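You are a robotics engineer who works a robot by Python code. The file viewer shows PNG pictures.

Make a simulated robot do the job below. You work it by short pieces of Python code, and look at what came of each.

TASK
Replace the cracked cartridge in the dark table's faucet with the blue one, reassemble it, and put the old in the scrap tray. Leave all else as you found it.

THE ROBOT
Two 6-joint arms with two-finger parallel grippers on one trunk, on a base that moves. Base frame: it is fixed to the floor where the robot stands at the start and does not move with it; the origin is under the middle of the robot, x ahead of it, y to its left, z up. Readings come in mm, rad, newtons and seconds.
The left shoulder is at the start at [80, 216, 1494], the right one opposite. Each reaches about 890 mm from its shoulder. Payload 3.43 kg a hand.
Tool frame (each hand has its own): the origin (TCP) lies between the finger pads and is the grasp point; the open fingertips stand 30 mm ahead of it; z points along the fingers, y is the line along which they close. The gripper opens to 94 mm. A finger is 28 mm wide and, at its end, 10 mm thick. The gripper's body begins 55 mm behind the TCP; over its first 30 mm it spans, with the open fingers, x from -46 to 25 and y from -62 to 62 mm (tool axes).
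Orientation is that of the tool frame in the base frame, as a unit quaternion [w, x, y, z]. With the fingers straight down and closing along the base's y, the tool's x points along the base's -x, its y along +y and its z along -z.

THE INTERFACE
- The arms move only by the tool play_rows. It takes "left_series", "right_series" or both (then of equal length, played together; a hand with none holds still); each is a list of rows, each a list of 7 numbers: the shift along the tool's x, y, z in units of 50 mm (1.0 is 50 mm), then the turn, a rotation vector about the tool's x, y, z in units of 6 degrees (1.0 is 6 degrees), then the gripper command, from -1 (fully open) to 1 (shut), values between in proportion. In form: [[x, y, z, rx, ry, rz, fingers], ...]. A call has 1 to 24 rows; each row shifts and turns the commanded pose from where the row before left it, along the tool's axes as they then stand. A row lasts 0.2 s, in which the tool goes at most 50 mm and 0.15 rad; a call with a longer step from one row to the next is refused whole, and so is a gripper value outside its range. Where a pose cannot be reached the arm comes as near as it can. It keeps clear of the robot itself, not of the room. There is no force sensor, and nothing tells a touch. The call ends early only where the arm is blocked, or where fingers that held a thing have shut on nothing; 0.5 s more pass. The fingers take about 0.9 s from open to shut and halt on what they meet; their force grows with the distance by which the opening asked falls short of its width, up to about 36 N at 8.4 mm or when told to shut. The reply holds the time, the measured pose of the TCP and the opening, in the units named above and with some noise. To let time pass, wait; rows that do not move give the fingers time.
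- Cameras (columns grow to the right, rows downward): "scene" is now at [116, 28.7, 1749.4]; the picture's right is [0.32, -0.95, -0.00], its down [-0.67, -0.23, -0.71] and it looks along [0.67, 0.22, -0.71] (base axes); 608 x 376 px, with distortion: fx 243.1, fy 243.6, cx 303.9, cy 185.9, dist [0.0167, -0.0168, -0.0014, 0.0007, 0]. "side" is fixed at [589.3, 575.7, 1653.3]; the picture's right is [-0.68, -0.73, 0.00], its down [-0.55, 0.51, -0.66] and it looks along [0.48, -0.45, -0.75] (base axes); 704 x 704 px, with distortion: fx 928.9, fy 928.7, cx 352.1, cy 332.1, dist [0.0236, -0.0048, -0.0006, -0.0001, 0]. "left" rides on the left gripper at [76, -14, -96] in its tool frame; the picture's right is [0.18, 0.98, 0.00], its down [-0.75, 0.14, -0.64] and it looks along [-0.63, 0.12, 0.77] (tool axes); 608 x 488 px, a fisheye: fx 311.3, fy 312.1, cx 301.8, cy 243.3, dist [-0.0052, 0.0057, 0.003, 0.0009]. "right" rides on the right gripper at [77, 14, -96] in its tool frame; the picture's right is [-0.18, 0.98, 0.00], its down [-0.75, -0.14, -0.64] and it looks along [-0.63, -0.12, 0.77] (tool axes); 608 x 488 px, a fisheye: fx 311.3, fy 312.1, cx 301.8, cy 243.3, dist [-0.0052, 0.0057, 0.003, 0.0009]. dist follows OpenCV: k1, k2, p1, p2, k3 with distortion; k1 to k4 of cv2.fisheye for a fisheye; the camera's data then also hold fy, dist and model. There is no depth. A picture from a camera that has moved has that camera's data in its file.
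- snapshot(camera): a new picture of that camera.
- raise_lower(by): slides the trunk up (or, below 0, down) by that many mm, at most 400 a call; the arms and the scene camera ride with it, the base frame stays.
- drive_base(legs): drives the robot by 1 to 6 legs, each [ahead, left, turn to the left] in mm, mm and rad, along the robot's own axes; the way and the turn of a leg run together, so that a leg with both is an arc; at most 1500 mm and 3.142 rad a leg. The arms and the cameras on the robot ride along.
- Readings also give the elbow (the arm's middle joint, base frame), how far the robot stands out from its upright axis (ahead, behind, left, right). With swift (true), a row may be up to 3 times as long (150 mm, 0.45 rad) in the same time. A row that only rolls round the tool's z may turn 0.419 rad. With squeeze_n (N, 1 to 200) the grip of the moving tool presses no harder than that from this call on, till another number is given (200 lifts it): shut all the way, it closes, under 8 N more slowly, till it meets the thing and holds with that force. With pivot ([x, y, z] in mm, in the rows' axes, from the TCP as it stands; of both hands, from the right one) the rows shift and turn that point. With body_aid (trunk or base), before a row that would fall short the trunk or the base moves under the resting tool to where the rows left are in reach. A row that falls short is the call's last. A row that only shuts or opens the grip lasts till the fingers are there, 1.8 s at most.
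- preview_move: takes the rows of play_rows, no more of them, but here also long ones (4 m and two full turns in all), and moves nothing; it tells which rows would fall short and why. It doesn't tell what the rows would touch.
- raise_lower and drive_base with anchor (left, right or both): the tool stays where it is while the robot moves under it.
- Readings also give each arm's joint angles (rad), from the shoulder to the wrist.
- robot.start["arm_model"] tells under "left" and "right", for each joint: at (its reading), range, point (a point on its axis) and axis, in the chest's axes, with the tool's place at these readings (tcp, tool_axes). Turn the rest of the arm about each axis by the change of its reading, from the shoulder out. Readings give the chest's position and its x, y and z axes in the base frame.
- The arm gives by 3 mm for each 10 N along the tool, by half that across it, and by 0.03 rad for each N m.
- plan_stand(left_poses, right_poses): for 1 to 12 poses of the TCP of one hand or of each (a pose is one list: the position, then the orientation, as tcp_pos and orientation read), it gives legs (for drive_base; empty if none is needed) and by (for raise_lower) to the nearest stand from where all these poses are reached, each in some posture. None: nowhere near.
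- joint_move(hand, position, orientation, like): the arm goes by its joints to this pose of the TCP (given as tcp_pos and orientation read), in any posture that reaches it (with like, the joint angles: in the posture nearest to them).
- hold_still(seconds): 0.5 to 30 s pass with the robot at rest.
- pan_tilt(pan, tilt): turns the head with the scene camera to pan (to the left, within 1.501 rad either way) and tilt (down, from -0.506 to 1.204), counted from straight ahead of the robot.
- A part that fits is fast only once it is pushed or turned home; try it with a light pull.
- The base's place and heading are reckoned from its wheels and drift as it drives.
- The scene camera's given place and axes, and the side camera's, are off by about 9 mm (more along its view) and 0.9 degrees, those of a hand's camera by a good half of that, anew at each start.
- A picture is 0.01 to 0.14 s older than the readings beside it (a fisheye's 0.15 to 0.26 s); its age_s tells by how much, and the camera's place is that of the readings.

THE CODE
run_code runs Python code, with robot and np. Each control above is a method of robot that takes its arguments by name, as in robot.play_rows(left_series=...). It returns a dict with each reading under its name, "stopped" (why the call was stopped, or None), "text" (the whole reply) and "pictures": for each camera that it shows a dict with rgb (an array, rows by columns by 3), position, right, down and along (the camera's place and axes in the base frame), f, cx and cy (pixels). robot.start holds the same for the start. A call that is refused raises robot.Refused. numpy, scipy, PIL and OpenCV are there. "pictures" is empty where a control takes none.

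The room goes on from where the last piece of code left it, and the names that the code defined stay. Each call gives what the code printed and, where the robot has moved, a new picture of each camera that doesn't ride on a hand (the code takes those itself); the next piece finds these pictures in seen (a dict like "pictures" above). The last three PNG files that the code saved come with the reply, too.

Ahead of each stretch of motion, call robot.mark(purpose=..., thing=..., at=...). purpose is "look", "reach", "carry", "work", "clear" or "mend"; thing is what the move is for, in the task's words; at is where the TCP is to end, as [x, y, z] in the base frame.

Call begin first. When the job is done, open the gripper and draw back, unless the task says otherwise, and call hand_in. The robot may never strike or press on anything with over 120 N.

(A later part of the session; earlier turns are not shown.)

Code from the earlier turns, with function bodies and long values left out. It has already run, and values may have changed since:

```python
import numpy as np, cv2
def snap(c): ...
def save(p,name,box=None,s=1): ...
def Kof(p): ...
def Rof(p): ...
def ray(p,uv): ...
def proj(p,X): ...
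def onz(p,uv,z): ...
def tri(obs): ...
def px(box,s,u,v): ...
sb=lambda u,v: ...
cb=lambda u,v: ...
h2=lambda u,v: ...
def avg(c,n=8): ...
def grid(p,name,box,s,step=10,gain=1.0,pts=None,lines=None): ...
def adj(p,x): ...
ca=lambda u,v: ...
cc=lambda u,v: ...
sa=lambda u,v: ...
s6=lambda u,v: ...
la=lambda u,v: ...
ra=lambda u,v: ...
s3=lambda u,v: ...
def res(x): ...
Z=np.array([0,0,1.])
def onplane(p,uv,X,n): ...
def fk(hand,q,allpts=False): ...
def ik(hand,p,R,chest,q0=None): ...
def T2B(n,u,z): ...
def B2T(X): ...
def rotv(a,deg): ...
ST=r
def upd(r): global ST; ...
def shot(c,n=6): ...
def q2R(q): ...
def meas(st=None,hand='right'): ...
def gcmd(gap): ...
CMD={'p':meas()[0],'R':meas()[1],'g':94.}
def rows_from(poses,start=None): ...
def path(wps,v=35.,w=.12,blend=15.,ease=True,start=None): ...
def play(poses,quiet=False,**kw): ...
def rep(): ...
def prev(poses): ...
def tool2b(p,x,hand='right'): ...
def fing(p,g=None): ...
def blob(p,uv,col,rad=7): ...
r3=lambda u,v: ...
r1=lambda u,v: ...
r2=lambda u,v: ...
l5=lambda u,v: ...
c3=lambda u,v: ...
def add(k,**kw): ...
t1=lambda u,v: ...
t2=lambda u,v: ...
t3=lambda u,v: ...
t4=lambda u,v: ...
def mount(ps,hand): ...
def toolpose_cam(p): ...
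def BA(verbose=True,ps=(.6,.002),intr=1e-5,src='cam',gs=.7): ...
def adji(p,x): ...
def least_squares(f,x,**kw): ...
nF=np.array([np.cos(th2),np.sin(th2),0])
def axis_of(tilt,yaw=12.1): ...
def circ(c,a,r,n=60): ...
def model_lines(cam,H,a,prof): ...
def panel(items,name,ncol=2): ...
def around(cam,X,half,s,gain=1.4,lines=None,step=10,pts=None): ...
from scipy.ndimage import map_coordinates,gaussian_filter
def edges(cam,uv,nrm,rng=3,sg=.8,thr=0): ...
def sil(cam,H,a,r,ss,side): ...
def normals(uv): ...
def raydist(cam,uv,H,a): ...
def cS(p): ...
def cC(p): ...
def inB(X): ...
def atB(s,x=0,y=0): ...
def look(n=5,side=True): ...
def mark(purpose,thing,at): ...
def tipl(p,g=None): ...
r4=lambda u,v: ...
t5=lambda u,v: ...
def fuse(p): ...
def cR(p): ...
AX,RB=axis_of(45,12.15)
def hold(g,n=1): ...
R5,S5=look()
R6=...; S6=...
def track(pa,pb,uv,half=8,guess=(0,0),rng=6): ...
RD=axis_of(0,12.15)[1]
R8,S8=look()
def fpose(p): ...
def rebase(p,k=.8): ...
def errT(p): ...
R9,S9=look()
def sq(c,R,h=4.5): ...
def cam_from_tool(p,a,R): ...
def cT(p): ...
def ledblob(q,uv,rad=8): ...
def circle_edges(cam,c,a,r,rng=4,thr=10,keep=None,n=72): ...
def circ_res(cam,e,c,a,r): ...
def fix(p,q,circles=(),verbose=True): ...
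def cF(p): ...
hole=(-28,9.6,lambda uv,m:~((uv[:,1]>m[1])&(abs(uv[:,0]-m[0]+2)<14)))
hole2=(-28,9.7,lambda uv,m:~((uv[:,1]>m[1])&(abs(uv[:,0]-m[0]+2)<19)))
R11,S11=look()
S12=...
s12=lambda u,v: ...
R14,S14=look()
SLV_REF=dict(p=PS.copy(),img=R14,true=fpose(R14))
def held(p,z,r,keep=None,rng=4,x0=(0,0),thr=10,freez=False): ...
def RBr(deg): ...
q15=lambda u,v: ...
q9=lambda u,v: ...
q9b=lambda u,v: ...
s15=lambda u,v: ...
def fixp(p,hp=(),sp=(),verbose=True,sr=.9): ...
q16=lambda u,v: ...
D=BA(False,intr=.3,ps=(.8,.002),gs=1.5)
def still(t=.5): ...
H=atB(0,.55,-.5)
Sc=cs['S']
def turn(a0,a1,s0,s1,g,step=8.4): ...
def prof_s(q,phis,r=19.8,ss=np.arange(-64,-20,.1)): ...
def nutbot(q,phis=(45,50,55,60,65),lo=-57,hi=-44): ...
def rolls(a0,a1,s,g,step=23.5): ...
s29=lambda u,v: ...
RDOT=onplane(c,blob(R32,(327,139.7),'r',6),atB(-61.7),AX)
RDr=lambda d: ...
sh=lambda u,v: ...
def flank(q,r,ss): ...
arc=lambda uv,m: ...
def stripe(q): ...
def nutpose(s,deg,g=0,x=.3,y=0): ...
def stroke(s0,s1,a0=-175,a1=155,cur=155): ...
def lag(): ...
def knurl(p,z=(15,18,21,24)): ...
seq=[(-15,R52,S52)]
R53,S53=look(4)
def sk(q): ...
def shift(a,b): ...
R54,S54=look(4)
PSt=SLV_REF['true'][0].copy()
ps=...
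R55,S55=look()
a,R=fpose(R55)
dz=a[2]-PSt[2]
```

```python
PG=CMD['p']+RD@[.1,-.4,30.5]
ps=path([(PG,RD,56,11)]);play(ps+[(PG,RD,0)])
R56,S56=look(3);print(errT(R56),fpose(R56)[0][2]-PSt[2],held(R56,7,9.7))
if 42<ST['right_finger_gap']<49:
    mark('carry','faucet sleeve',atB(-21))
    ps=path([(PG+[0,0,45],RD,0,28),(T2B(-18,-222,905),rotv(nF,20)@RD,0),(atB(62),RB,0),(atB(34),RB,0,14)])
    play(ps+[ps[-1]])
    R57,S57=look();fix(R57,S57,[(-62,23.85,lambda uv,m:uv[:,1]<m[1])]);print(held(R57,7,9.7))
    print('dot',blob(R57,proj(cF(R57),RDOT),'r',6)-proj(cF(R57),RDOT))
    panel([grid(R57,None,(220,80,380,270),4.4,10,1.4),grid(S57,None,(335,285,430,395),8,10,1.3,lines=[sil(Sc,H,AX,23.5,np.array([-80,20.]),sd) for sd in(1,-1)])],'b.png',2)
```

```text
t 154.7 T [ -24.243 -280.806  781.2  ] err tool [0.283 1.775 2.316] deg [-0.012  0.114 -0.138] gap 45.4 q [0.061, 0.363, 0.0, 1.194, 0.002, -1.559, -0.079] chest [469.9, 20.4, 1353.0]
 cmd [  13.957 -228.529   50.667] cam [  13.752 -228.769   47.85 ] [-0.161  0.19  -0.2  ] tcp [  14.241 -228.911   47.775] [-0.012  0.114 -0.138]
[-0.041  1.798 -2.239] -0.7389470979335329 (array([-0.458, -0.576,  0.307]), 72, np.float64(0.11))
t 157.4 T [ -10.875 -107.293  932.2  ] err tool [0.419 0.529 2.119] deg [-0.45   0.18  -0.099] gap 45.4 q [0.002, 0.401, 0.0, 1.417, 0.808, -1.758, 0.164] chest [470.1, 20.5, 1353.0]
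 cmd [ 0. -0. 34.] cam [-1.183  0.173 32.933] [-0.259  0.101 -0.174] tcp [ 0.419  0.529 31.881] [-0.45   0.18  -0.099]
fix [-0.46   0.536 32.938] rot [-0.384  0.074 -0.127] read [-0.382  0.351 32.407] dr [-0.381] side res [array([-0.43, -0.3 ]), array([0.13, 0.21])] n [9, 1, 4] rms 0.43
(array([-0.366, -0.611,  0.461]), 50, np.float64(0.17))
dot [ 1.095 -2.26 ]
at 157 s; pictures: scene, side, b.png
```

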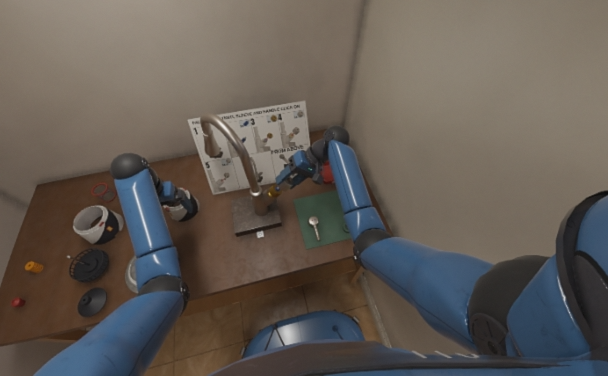

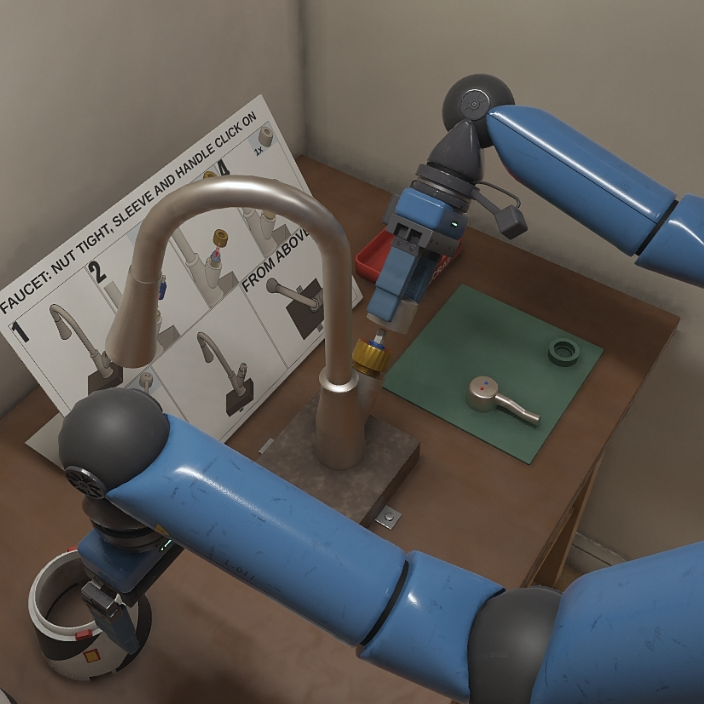

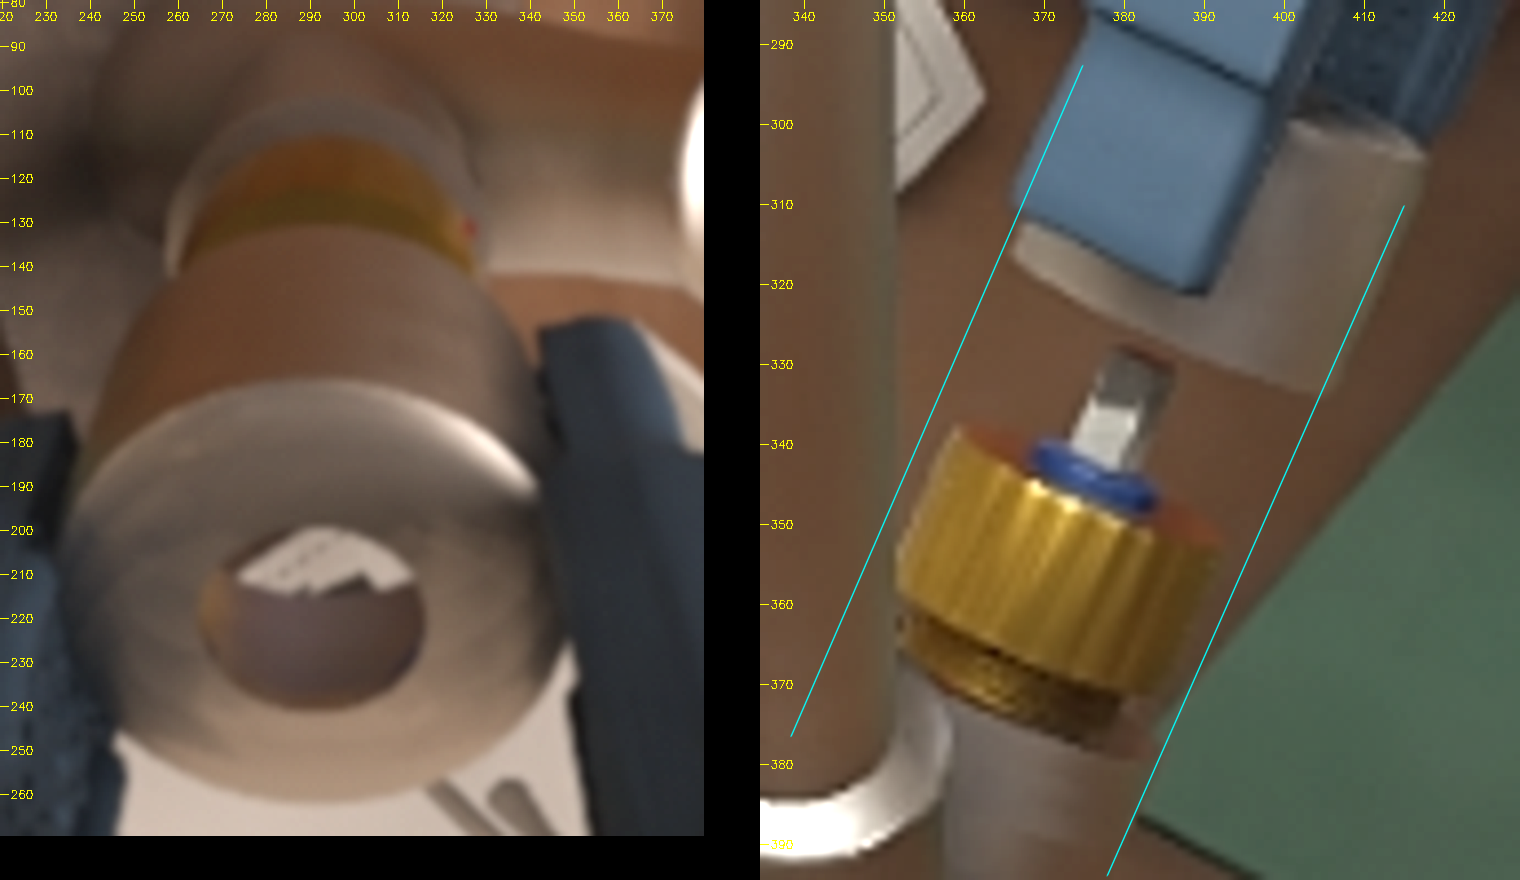

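```python
CMD['p']=atB(33.2,.35,.4)
ps=path([(atB(-2),RB,0,8)]);play(ps)
R58,S58=look(3);fix(R58,S58);print(held(R58,7,9.7))
if inB(R58['fix'][0])[2]<.5:
    mark('work','faucet sleeve',atB(-22.3))
    ps=path([(atB(-28),RB,0,6)]);play(ps+[ps[-1]])
    R59,S59=look();fix(R59,S59);print(held(R59,7,9.7,hole2[2]))
else: R59,S59=R58,S58
panel([grid(p,None,(220,100,380,290),4.4,10,1.4) for p in(R11,R59)],'a.png')
panel([grid(p,None,(335,305,430,415),8,10,1.3) for p in(S11,S59)],'b.png')
```

```text
t 159.0 T [-11.232 -81.556 905.7  ] err tool [ 0.709 -0.011  3.056] deg [-0.45   0.18  -0.099] gap 45.4 q [-0.051, 0.396, 0.0, 1.344, 0.794, -1.669, 0.143] chest [470.2, 20.5, 1353.0]
 cmd [-0. -0. -2.] cam [-1.55  -0.156 -3.736] [-0.237  0.078 -0.215] tcp [ 0.709 -0.011 -5.056] [-0.45   0.18  -0.099]
fix [-1.709 -0.074 -3.821] rot [-0.359  0.094 -0.151] read [-0.421 -0.083 -4.396] dr [] side res [array([-0.25, -0.2 ]), array([0.24, 0.36])] n [0, 4] rms 0.23
(array([-0.455, -0.601,  0.29 ]), 72, np.float64(0.14))
t 160.4 T [ -9.345 -69.792 893.9  ] err tool [-1.209 -0.039 -6.285] deg [-0.191  0.242 -0.183] gap 45.4 q [-0.08, 0.403, 0.0, 1.293, 0.785, -1.618, 0.133] chest [468.2, 18.0, 1353.7]
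 cmd [ -0.  -0. -28.] cam [ -1.244   0.224 -21.808] [ 0.01   0.194 -0.165] tcp [ -1.209  -0.039 -21.715] [-0.191  0.242 -0.183]
fix [ -1.496  -0.111 -22.015] rot [-0.106  0.165 -0.192] read [ -1.227   0.092 -21.762] dr [] side res [array([-0.07, -0.27]), array([-0.  ,  0.15])] n [0, 4] rms 0.28
(array([-0.417, -0.608,  0.281]), 52, np.float64(0.08))
at 160 s; pictures: scene, side, a.png, b.png
```

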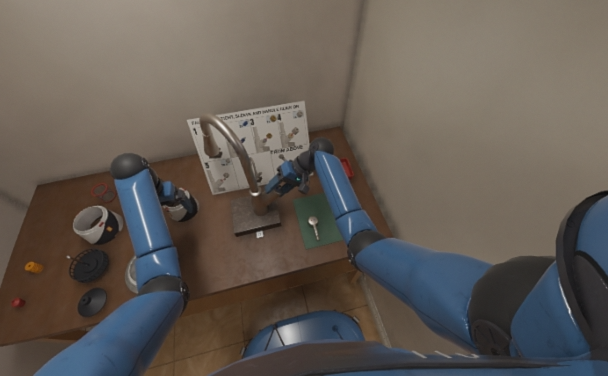

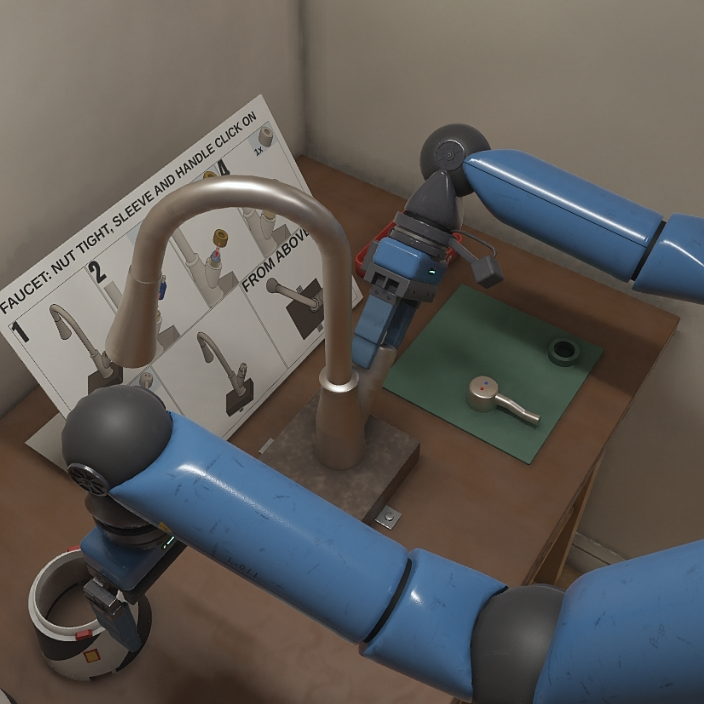

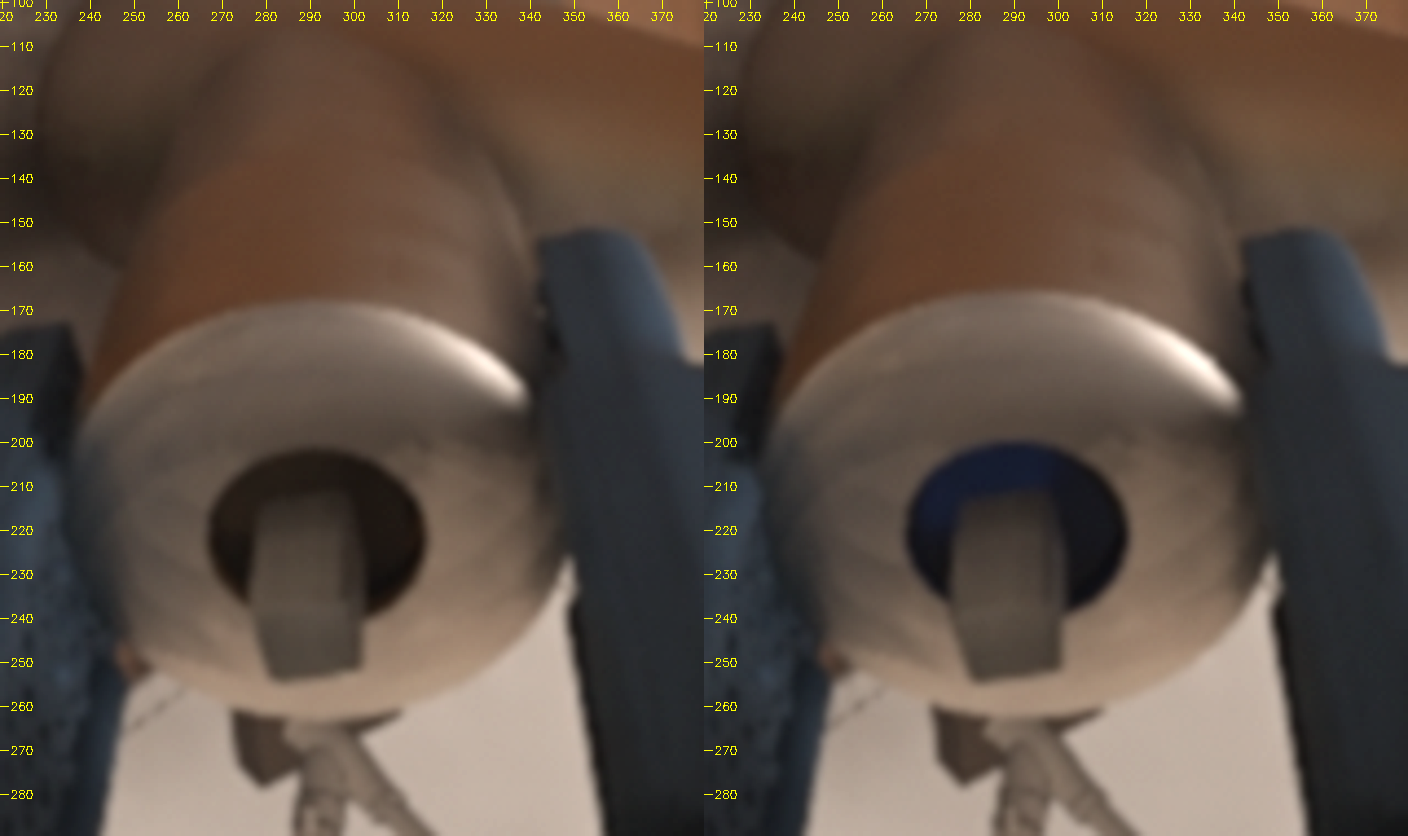

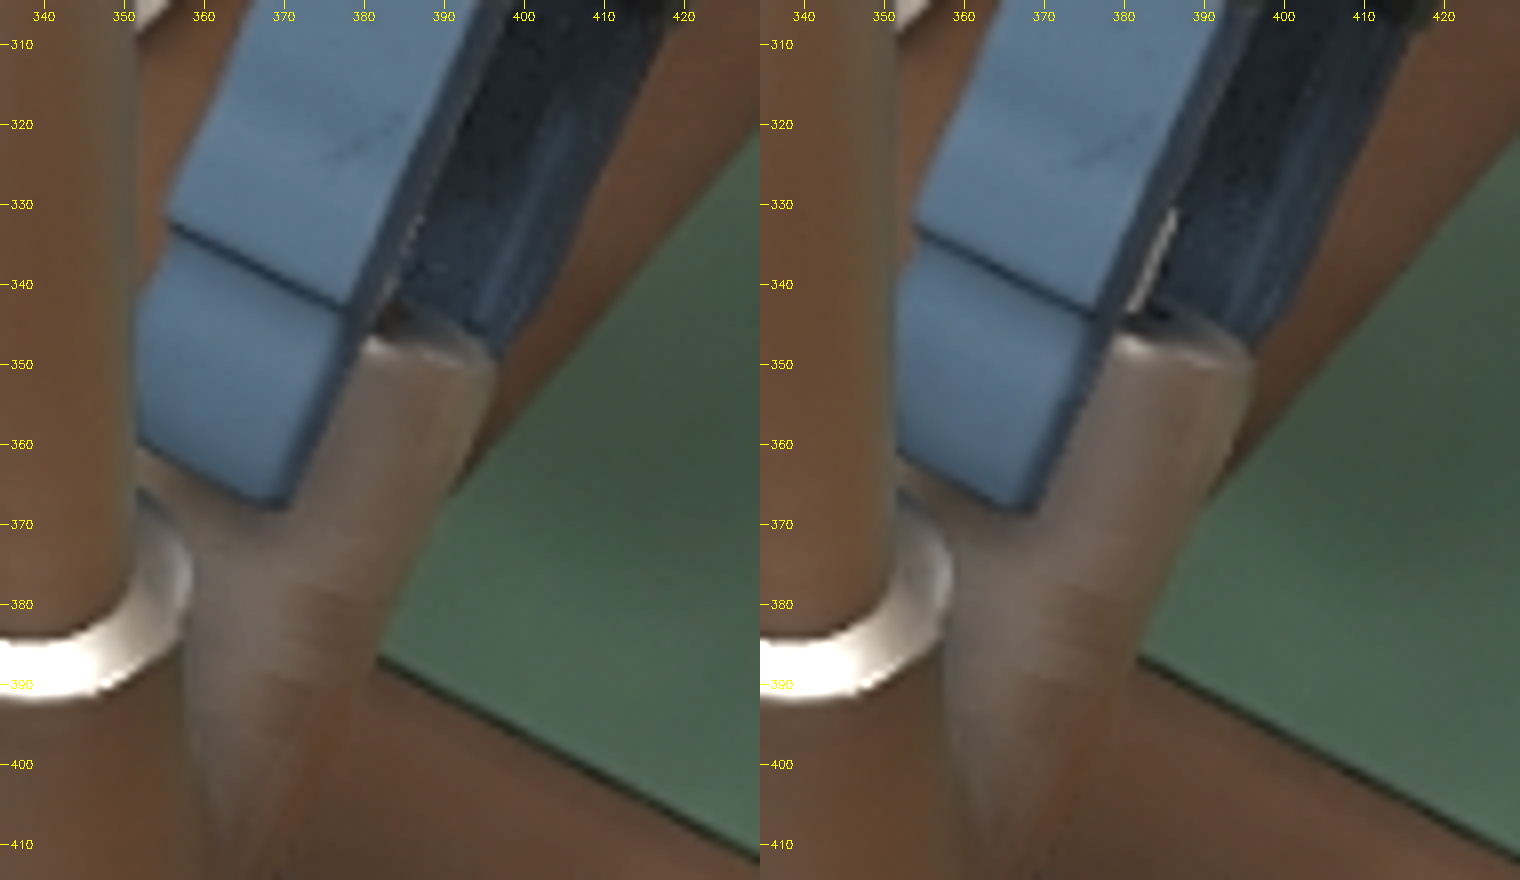

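```python
def slvtop(q):
    ss,v=prof_s(q,(42,46,50),r=22.5,ss=np.arange(-36,-18,.1));g=np.gradient(gaussian_filter(v[0],3));return round(ss[g.argmin()],2)
play([(atB(-23),RB,0),(atB(-19),RB,0),(atB(-19),RB,0)])
R60,S60=look();fix(R60,S60);print(slvtop(S11),slvtop(S59),slvtop(S60),track(R59,R60,(290,245),12))
panel([grid(p,None,(335,305,430,415),8,10,1.3) for p in(S59,S60)],'b.png')
```

```text
t 161.1 T [ -9.345 -69.792 894.   ] err tool [-1.209  0.032  2.645] deg [-0.191  0.242 -0.183] gap 45.4 q [-0.073, 0.396, 0.0, 1.309, 0.787, -1.625, 0.134] chest [470.3, 21.1, 1353.1]
 cmd [ -0.  -0. -19.] cam [ -1.264   0.247 -21.871] [ 0.019  0.192 -0.141] tcp [ -1.209   0.032 -21.645] [-0.191  0.242 -0.183]
fix [ -1.478  -0.065 -22.009] rot [-0.102  0.165 -0.18 ] read [ -1.237   0.139 -21.758] dr [] side res [array([-0.06, -0.27]), array([-0.01,  0.15])] n [0, 4] rms 0.25
-27.8 -27.7 -27.7 (array([0., 0.]), 0.998223602771759)
at 161 s; pictures: scene, side, b.png
```

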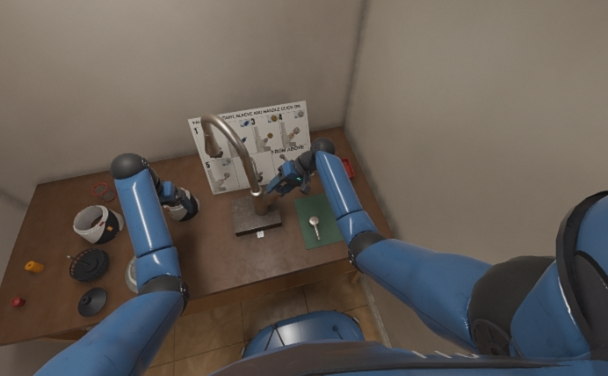

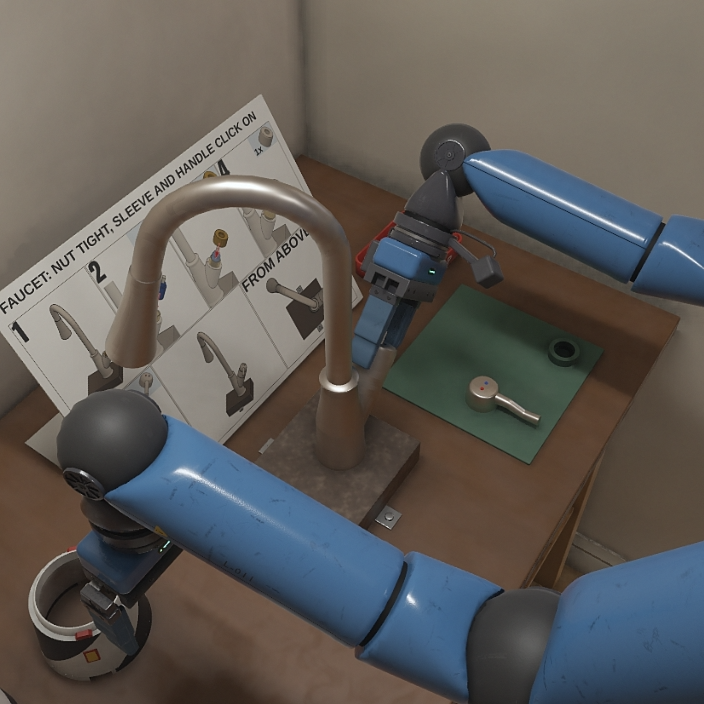

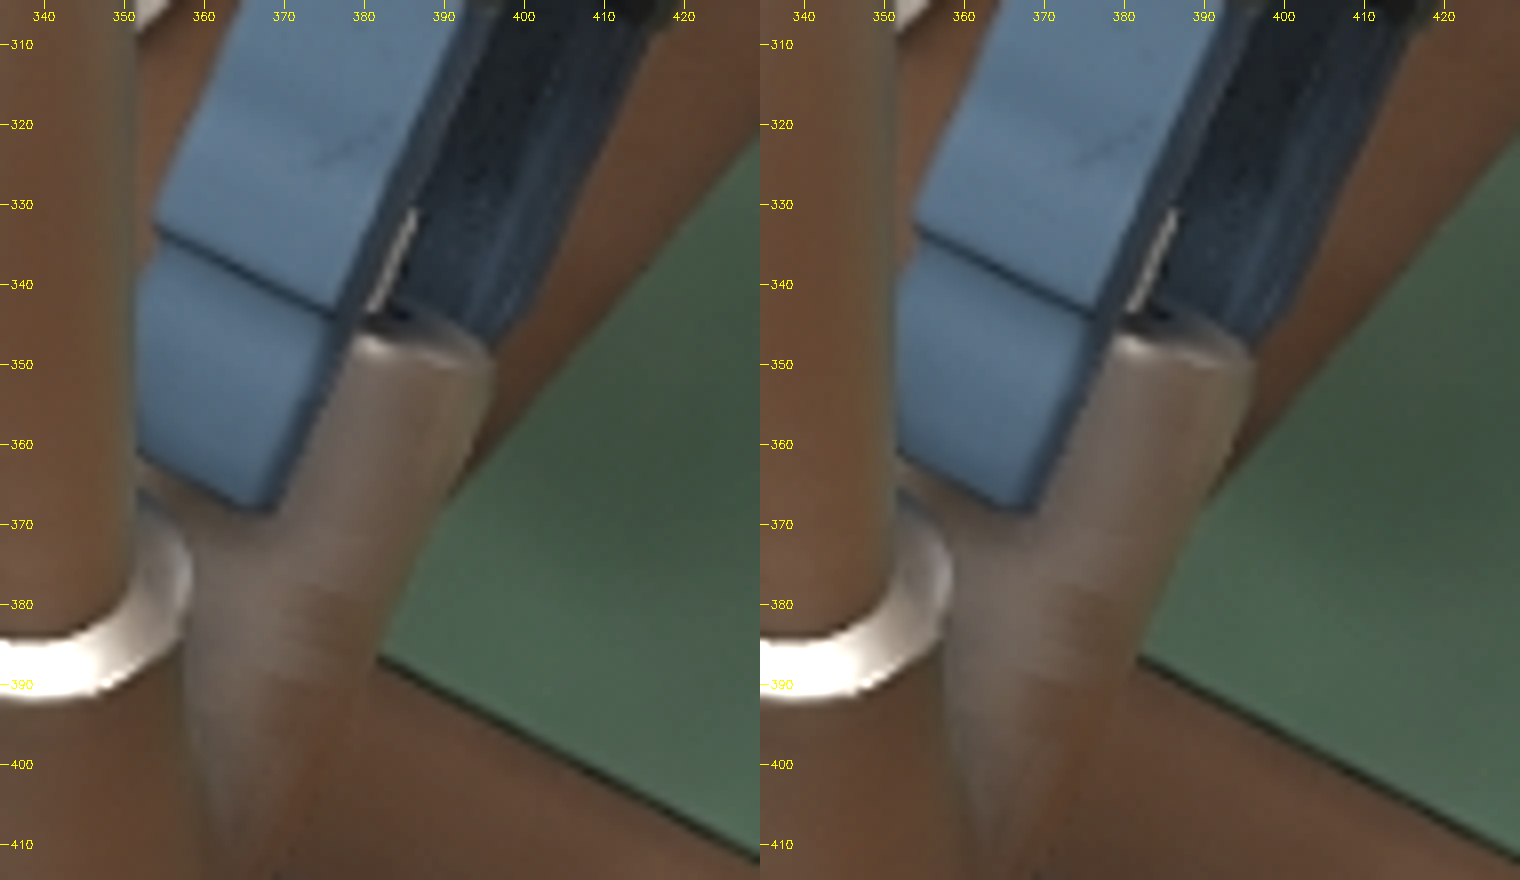

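```python
mark('clear','faucet sleeve',atB(35))
play([(atB(-19),RB,58),(atB(-19),RB,58)])
R61,S61=look();fix(R61,S61);print(slvtop(S61),track(R60,R61,(290,245),12))
```

```text
t 162.4 T [-10.83 -71.01 895.9 ] err tool [0.279 0.517 0.443] deg [-0.191  0.242 -0.183] gap 58.2 q [-0.073, 0.396, 0.0, 1.311, 0.787, -1.628, 0.136] chest [468.9, 20.5, 1354.3]
 cmd [ -0.  -0. -19.] cam [ -0.839  -0.    -18.577] [ 0.035  0.134 -0.158] tcp [  0.279   0.517 -19.443] [-0.191  0.242 -0.183]
fix [ -0.66   -0.288 -19.989] rot [-0.092  0.132 -0.208] read [ -0.28    0.258 -19.01 ] dr [] side res [array([ 0.13, -0.29]), array([-0.21,  0.08])] n [0, 4] rms 0.38
-27.7 (array([ 1., -2.]), 0.98518306016922)
at 162 s; pictures: scene, side
```

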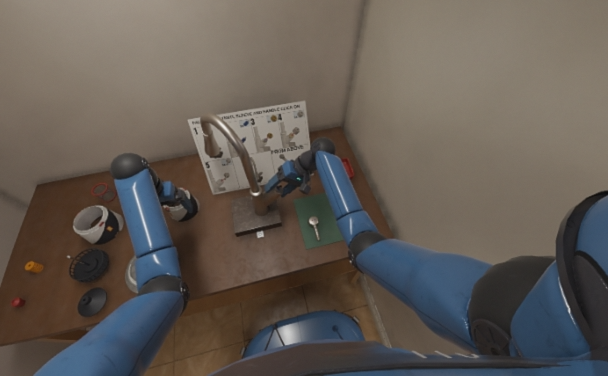

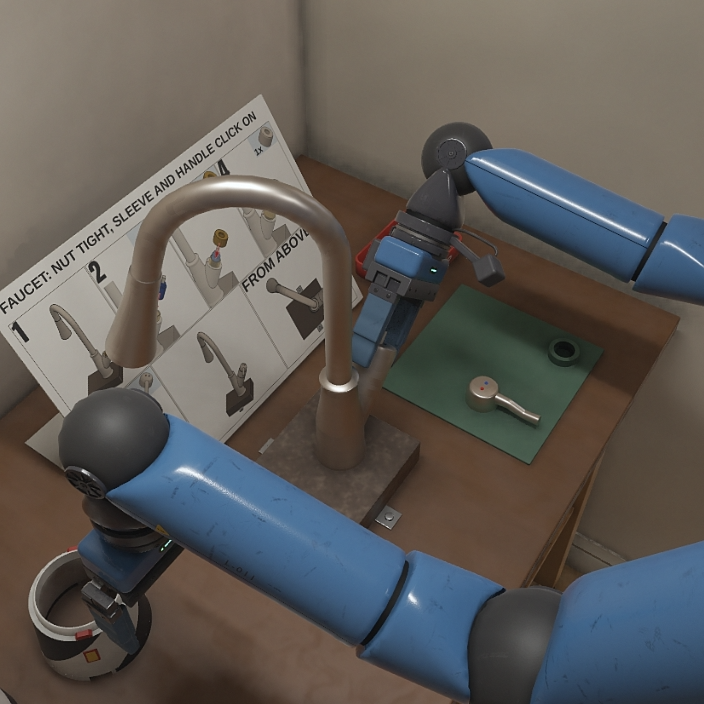

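```python
PHt=fpose(R8)[0]-[0,0,.3]
ps=path([(atB(15),RB,58,20),(atB(48),RB,58),(T2B(-60,-165,895),rotv(nF,20)@RD,58),(PHt+[0,0,60],RD,58),(PHt+[0,0,28],RD,58,22)]);prev(ps)
mark('reach','faucet handle',PHt)
play(ps+[ps[-1]])
R62,S62=look();a,R=fpose(R62);dz=a[2]-PHt[2]
def dots(p,z,x0=(0,0)):
    c=cT(p);out=[]
    for col,y in(('r',5.1),('b',-5.1)):
        uv=blob(p,proj(c,[x0[0],x0[1]+y,z]),col,11);uv=blob(p,uv,col,9);out.append(onplane(c,uv,np.array([0,0,z]),Z))
    m=(out[0]+out[1])/2;d=out[0]-out[1];return m,'sep %.2f'%np.linalg.norm(d),'roll %.2f'%np.degrees(np.arctan2(-d[0],d[1]))
print(errT(R62),dz,R.T@(PHt-a));print(dots(R5,8.5),dots(R8,8.8),dots(R62,8.5+dz,(R.T@(PHt-a))[:2]),sep='\n');print(slvtop(S62),slvtop(S6))
panel([grid(q,None,(345,320,405,385),10,10,1.3) for q in(S6,S62)]+[grid(R62,None,(200,60,400,280),3,10,1.4)],'b.png',3)
```

```text
every row is in reach
t 165.5 T [ -97.481 -170.365  805.9  ] err tool [-1.24  -0.814 -0.52 ] deg [-0.216 -0.138 -0.366] gap 58.2 q [-0.197, 0.154, 0.0, 1.566, 0.002, -1.716, 0.176] chest [468.8, 20.7, 1354.3]
 cmd [  88.43  -133.009  -13.931] cam [  86.38  -131.639  -12.47 ] [ 0.008 -0.248 -0.4  ] tcp [  87.19  -133.217  -12.988] [-0.216 -0.138 -0.366]
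[ 1.645 -0.438  1.261] 29.261294819665068 [ 1.74   0.397 29.256]
(array([-1.145, -0.323,  8.5  ]), 'sep 10.16', 'roll 0.56')
(array([-0.933, -0.131,  8.8  ]), 'sep 10.14', 'roll 1.27')
(array([ 2.971,  1.14 , 37.761]), 'sep 10.07', 'roll 0.41')
-24.4 -24.3
at 166 s; pictures: scene, side, b.png
```

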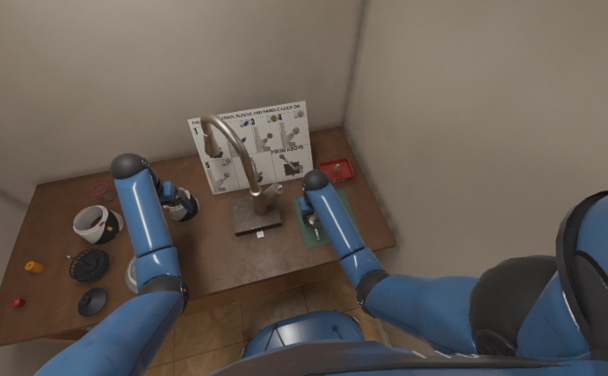

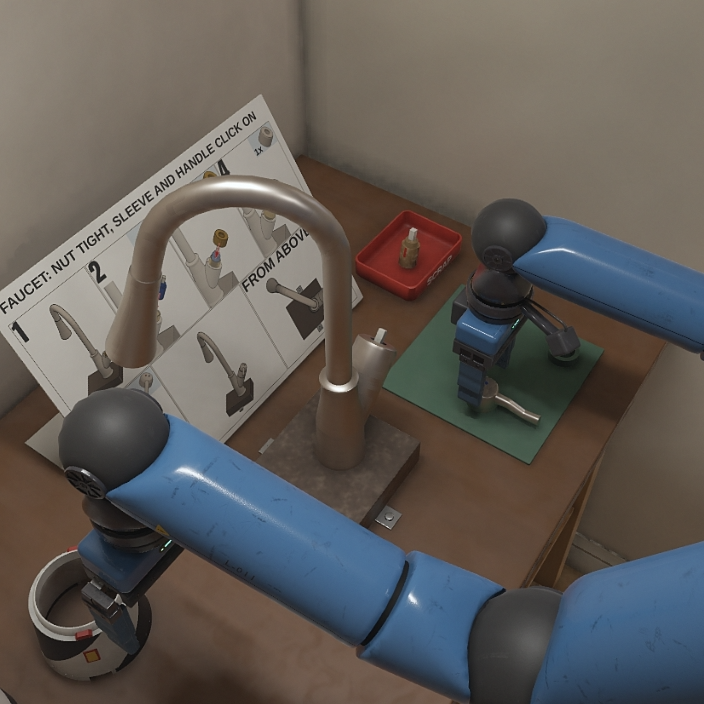

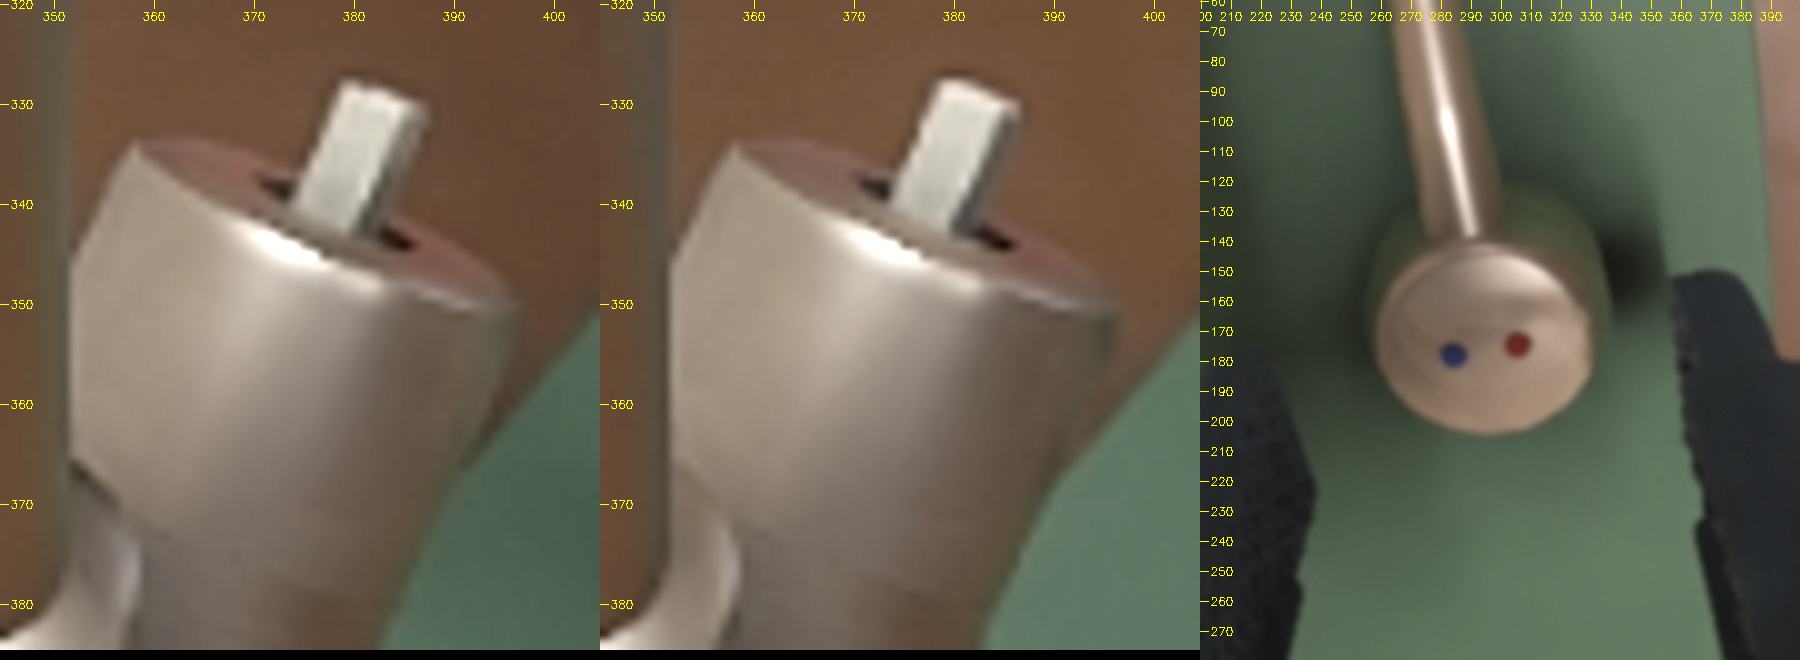

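```python
PG=CMD['p']+RD@[2.8,.5,27.8]
ps=path([(PG,RD,52,10)]);play(ps+[(PG,RD,0)])
R63,S63=look(4);dz=fpose(R63)[0][2]-PHt[2];print(errT(R63),dz,dots(R63,8.5+dz,(-1,0)))
if 37<ST['right_finger_gap']<43:
    mark('carry','faucet handle',atB(8.5))
    ps=path([(PG+[0,0,50],RD,0,28),(T2B(-60,-165,900),rotv(nF,20)@RD,0),(atB(58),RB,0),(atB(32),RB,0,12)])
    play(ps+[ps[-1]])
    R64,S64=look();fix(R64,S64);print(dots(R64,8.5+dz,(-1,0)))
    panel([grid(p,None,(200,0,400,270),3.5,10,1.4) for p in(R6,R64)],'a.png')
    panel([grid(q,None,(335,275,470,385),6,10,1.3,lines=[sil(Sc,H,AX,19.7,np.array([-50,30.]),sd) for sd in(1,-1)]) for q in(S5,S64)],'b.png',2)
```

```text
t 167.3 T [-101.696 -168.549  776.5  ] err tool [0.17  0.513 1.08 ] deg [ 0.     0.    -0.252] gap 40.0 q [-0.202, 0.145, 0.0, 1.485, 0.0, -1.63, 0.182] chest [469.2, 20.7, 1354.3]
 cmd [  91.23  -152.313  -33.942] cam [  90.489 -151.478  -34.811] [-0.014 -0.01  -0.264] tcp [  91.4   -152.714  -35.069] [ 0.     0.    -0.252]
[ 0.285  0.859 -0.552] -0.3515907861326468 (array([-2.344, -0.197,  8.148]), 'sep 10.19', 'roll 0.94')
t 170.1 T [  -9.115 -107.667  930.7  ] err tool [-1.341 -0.8    0.911] deg [-0.184  0.093 -0.122] gap 40.0 q [0.003, 0.403, 0.0, 1.41, 0.808, -1.754, 0.159] chest [469.1, 20.6, 1354.3]
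 cmd [ 0. -0. 32.] cam [-1.966 -1.726 32.787] [-0.104  0.001 -0.087] tcp [-1.341 -0.8   31.089] [-0.184  0.093 -0.122]
fix [-1.511 -0.991 32.284] rot [-0.208 -0.004 -0.113] read [-1.653 -1.263 31.938] dr [] side res [array([-0.01, -0.18]), array([-0.13,  0.22])] n [3, 4] rms 0.27
(array([-2.407, -0.226,  8.148]), 'sep 9.98', 'roll 2.02')
at 170 s; pictures: scene, side, a.png, b.png
```

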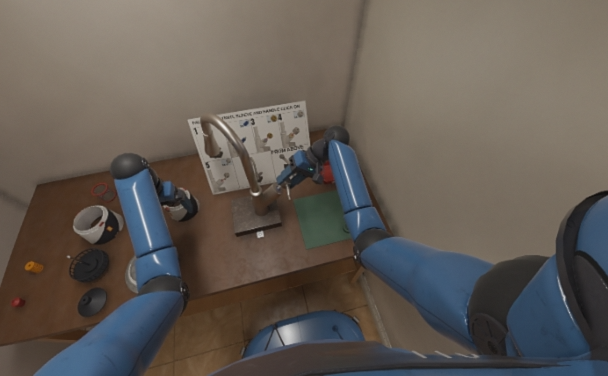

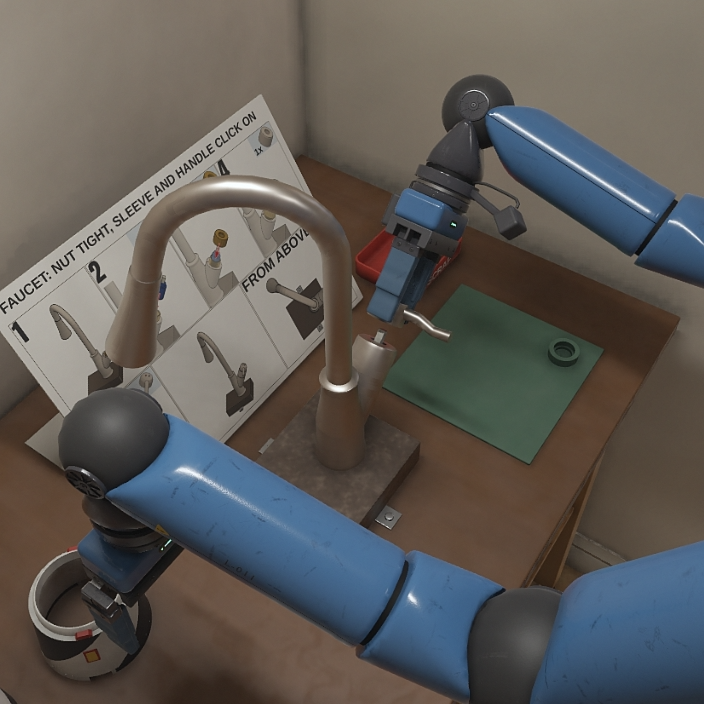

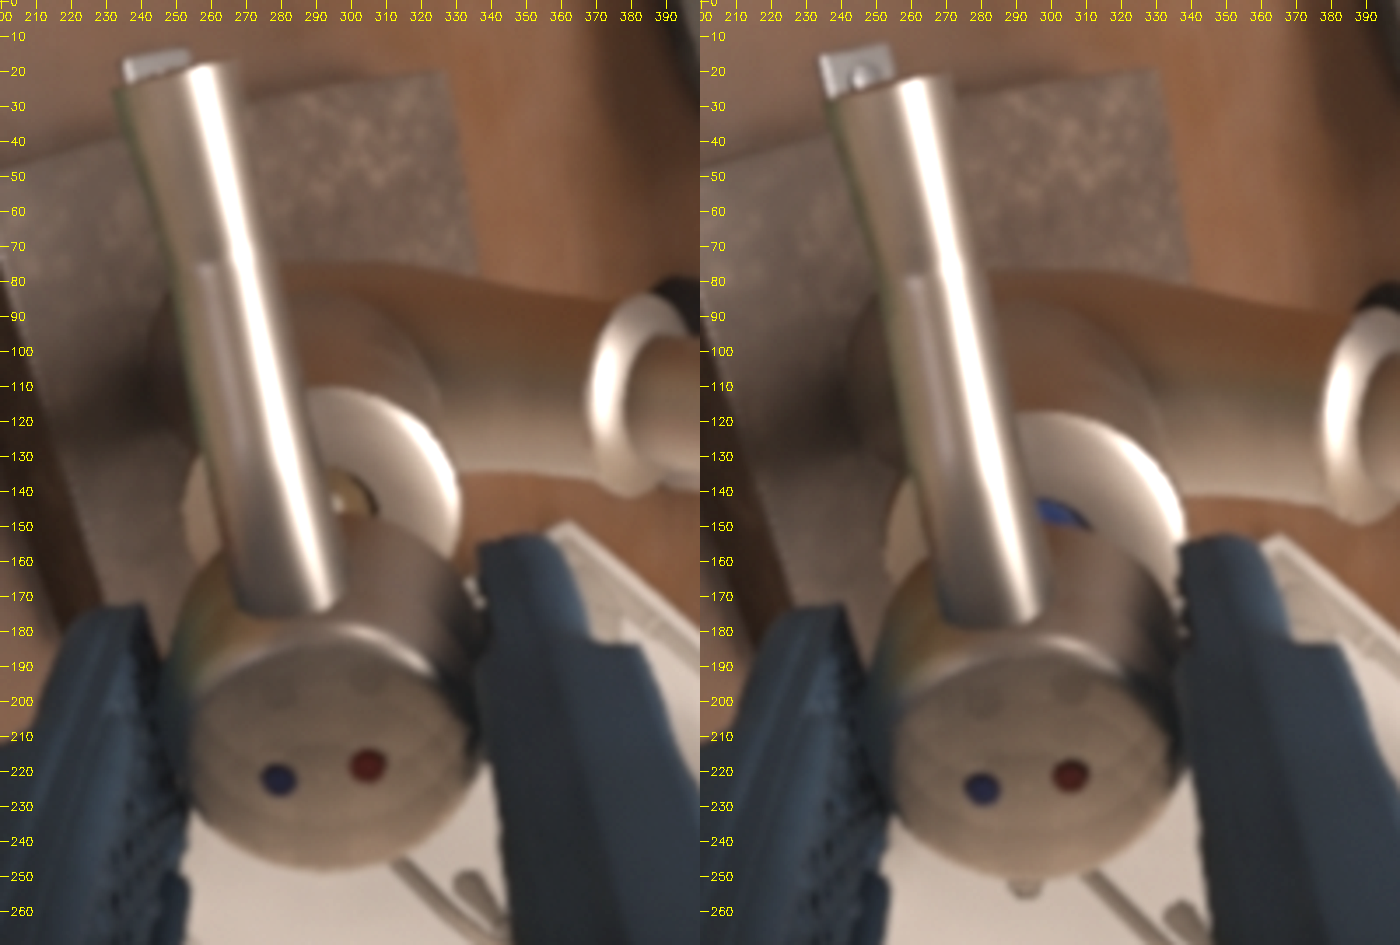

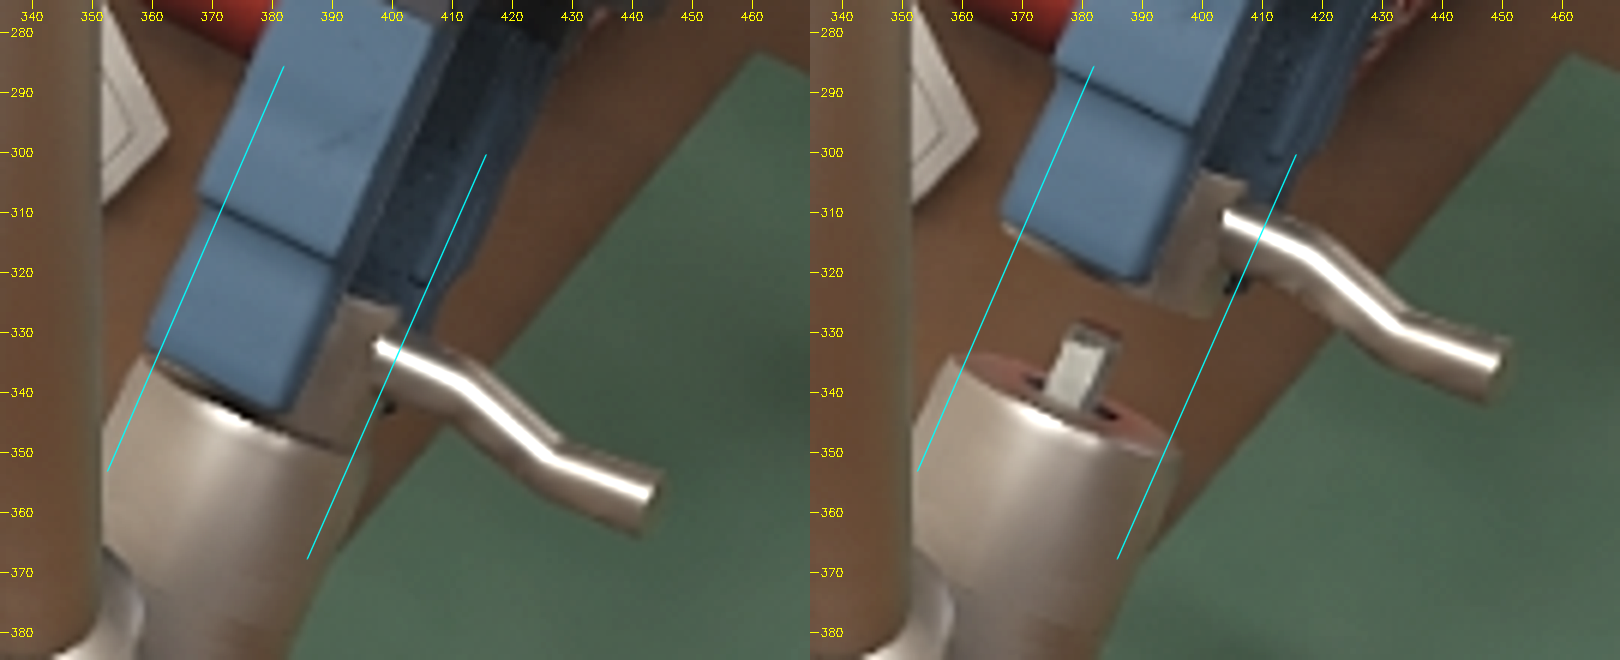

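```python
rim=(-28.3,22.3,lambda uv,m:(uv[:,0]>m[0]+3)&(uv[:,1]<m[1]-3))
rim2=(-28.3,22.3,lambda uv,m:(abs(uv[:,0]-m[0]+14)>22)&(uv[:,1]<m[1]-1))
fix(R5,S5);fix(R6,S6);fix(R6,S6,[rim2]);fix(R64,S64,[rim2]);fix(R9,S9,[(-27.5,9.7,hole[2])]);fix(R9,S9,[rim2])
def handle_in_B(p,z):
    a,R=p['fix'];m=dots(p,z,(-1.5,0))[0];return inB(a+R@m),inB(a+R@(m+[0,0,26]))
print(handle_in_B(R5,8.5),handle_in_B(R6,8.5),handle_in_B(R64,8.15),sep='\n');print('dots (BA)',inB((D['P']['red']+D['P']['blue'])/2))
def lever(q,guess):
    out=[]
    for uv,hf in(((439,356),8),((401,334),5)):
        d,sc=track(S5,q,uv,hf,guess,7);out.append((inB(onplane(Sc,np.array(uv)+d,H,RB[:,1]))-inB(onplane(Sc,uv,H,RB[:,1]))).round(2))
    return out
print(lever(S6,(15,-38)),lever(S64,(6,-21)));v=RB.T@(Sc['position']-H);print('view dir',v/v[1])
print('lever in grip',track(R6,R64,(252,30),14),track(R6,R64,(292,220),20))
c=cF(R64);grid(R64,'a.png',(240,100,350,190),9,10,1.2,lines=model_lines(c,H,AX,[(-28.3,22.3),(-27.5,9.7)]));
```

```text
fix [1.182 1.239 8.614] rot [ 0.104  0.029 -0.029] read [1.306 1.696 8.898] dr [] side res [array([-0.04, -0.12]), array([-0.11,  0.01])] n [0, 4] rms 0.33
fix [-1.12   2.51  52.202] rot [-0.295 -0.056 -0.08 ] read [-1.673  2.062 52.768] dr [] side res [array([-0.09, -0.15]), array([-0.1 ,  0.04])] n [5, 4] rms 0.36
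fix [-1.106  1.712 52.084] rot [-0.261  0.019 -0.058] read [-1.673  2.062 52.768] dr [0.863] side res [array([-0.01, -0.01]), array([0.05, 0.24])] n [21, 5, 4] rms 0.34
fix [-2.056 -1.354 32.435] rot [-0.265 -0.082 -0.082] read [-1.653 -1.263 31.938] dr [0.597] side res [array([-0.2 , -0.37]), array([-0.33, -0.09])] n [23, 3, 4] rms 0.34
fix [ 0.422  1.772 20.516] rot [-0.038  0.205 -0.074] read [ 0.302  1.564 20.224] dr [-0.02] side res [array([-0.22, -0.35]), array([-0.1 ,  0.08])] n [52, 1, 4] rms 0.09
fix [ 0.292  1.507 20.523] rot [-0.034  0.203 -0.069] read [ 0.302  1.564 20.224] dr [0.671] side res [array([-0.25, -0.38]), array([-0.12,  0.05])] n [23, 1, 4] rms 0.17
(array([0.042, 0.901, 0.115]), array([  0.055,   0.854, -25.885]))
(array([-2.238,  1.428, 43.582]), array([-2.229,  1.546, 17.582]))
(array([-4.476, -1.539, 24.288]), array([-4.513, -1.418, -1.712]))
dots (BA) [0.362 0.159 0.068]
[array([-2.58, -0.  , 43.27]), array([-2.64,  0.  , 43.32])] [array([-3.53, -0.  , 23.55]), array([-3.37,  0.  , 23.73])]
view dir [ 0.369  1.    -0.126]
lever in grip (array([3.25, 3.75]), 0.9918912649154663) (array([0.75, 2.75]), 0.9952093362808228)
at 170 s; pictures: a.png
```

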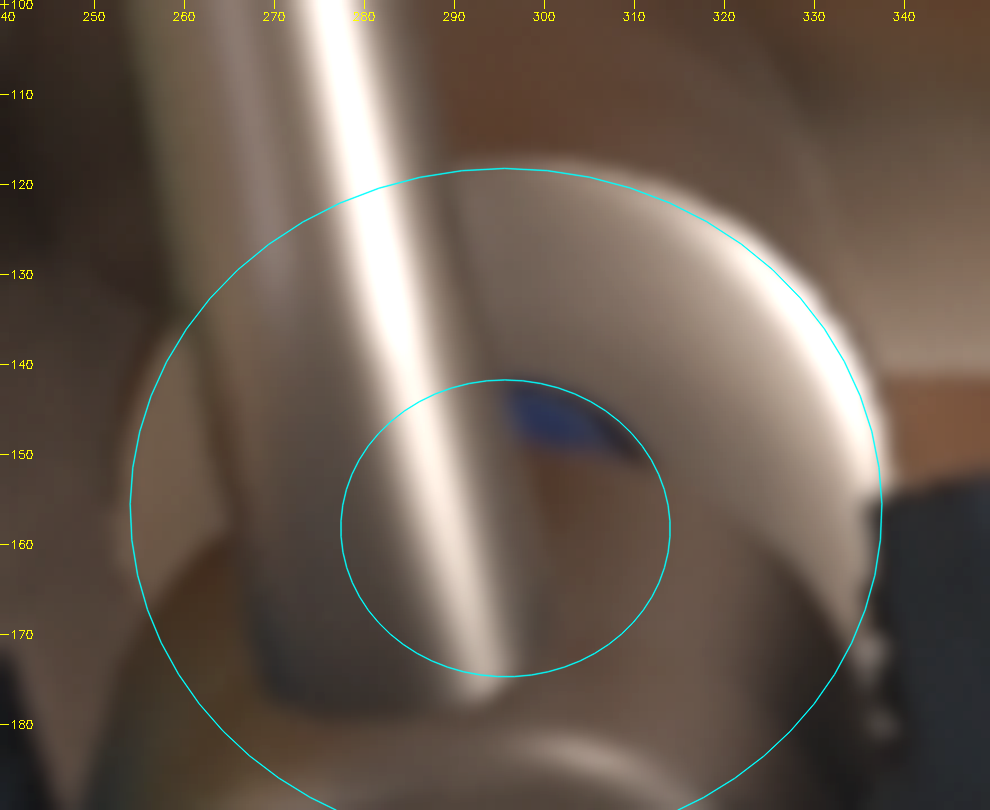

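```python
RH=RBr(-.5)
tp=CMD['p']+RB@[3.5,1.1,7.7]
ps=path([(tp,RH,0,4)]);play(ps+[ps[-1]])
R65,S65=look(6);fix(R65,S65,[rim2]);print(handle_in_B(R65,8.3),lever(S65,(6,-13)))
c=cF(R65);panel([grid(c,None,(240,100,350,190),7,10,1.2,lines=model_lines(c,H,AX,[(-28.3,22.9)])),grid(S65,None,(335,285,470,385),6,10,1.3,lines=[sil(Sc,H,AX,19.7,np.array([-50,30.]),sd) for sd in(1,-1)])],'a.png')
```

```text
t 171.2 T [-14.121 -99.958 927.5  ] err tool [0.134 1.299 0.935] deg [-0.046  0.217 -0.187] gap 40.0 q [-0.014, 0.391, 0.0, 1.419, 0.803, -1.742, 0.159] chest [469.1, 20.7, 1354.3]
 cmd [ 3.5  1.1 24.3] cam [ 1.521  1.302 23.542] [ 0.04   0.051 -0.11 ] tcp [ 3.646  2.398 23.365] [-0.046  0.217 -0.187]
fix [ 2.244  0.56  23.528] rot [-0.014 -0.022 -0.708] read [ 2.584  1.85  23.453] dr [0.46] side res [array([-0.11, -0.25]), array([-0.51, -0.22])] n [22, 1, 4] rms 0.32
(array([-0.285,  0.412, 15.229]), array([ -0.294,   0.418, -10.771])) [array([ 0.11, -0.  , 14.55]), array([ 0.08, -0.  , 14.44])]
at 171 s; pictures: scene, side, a.png
```

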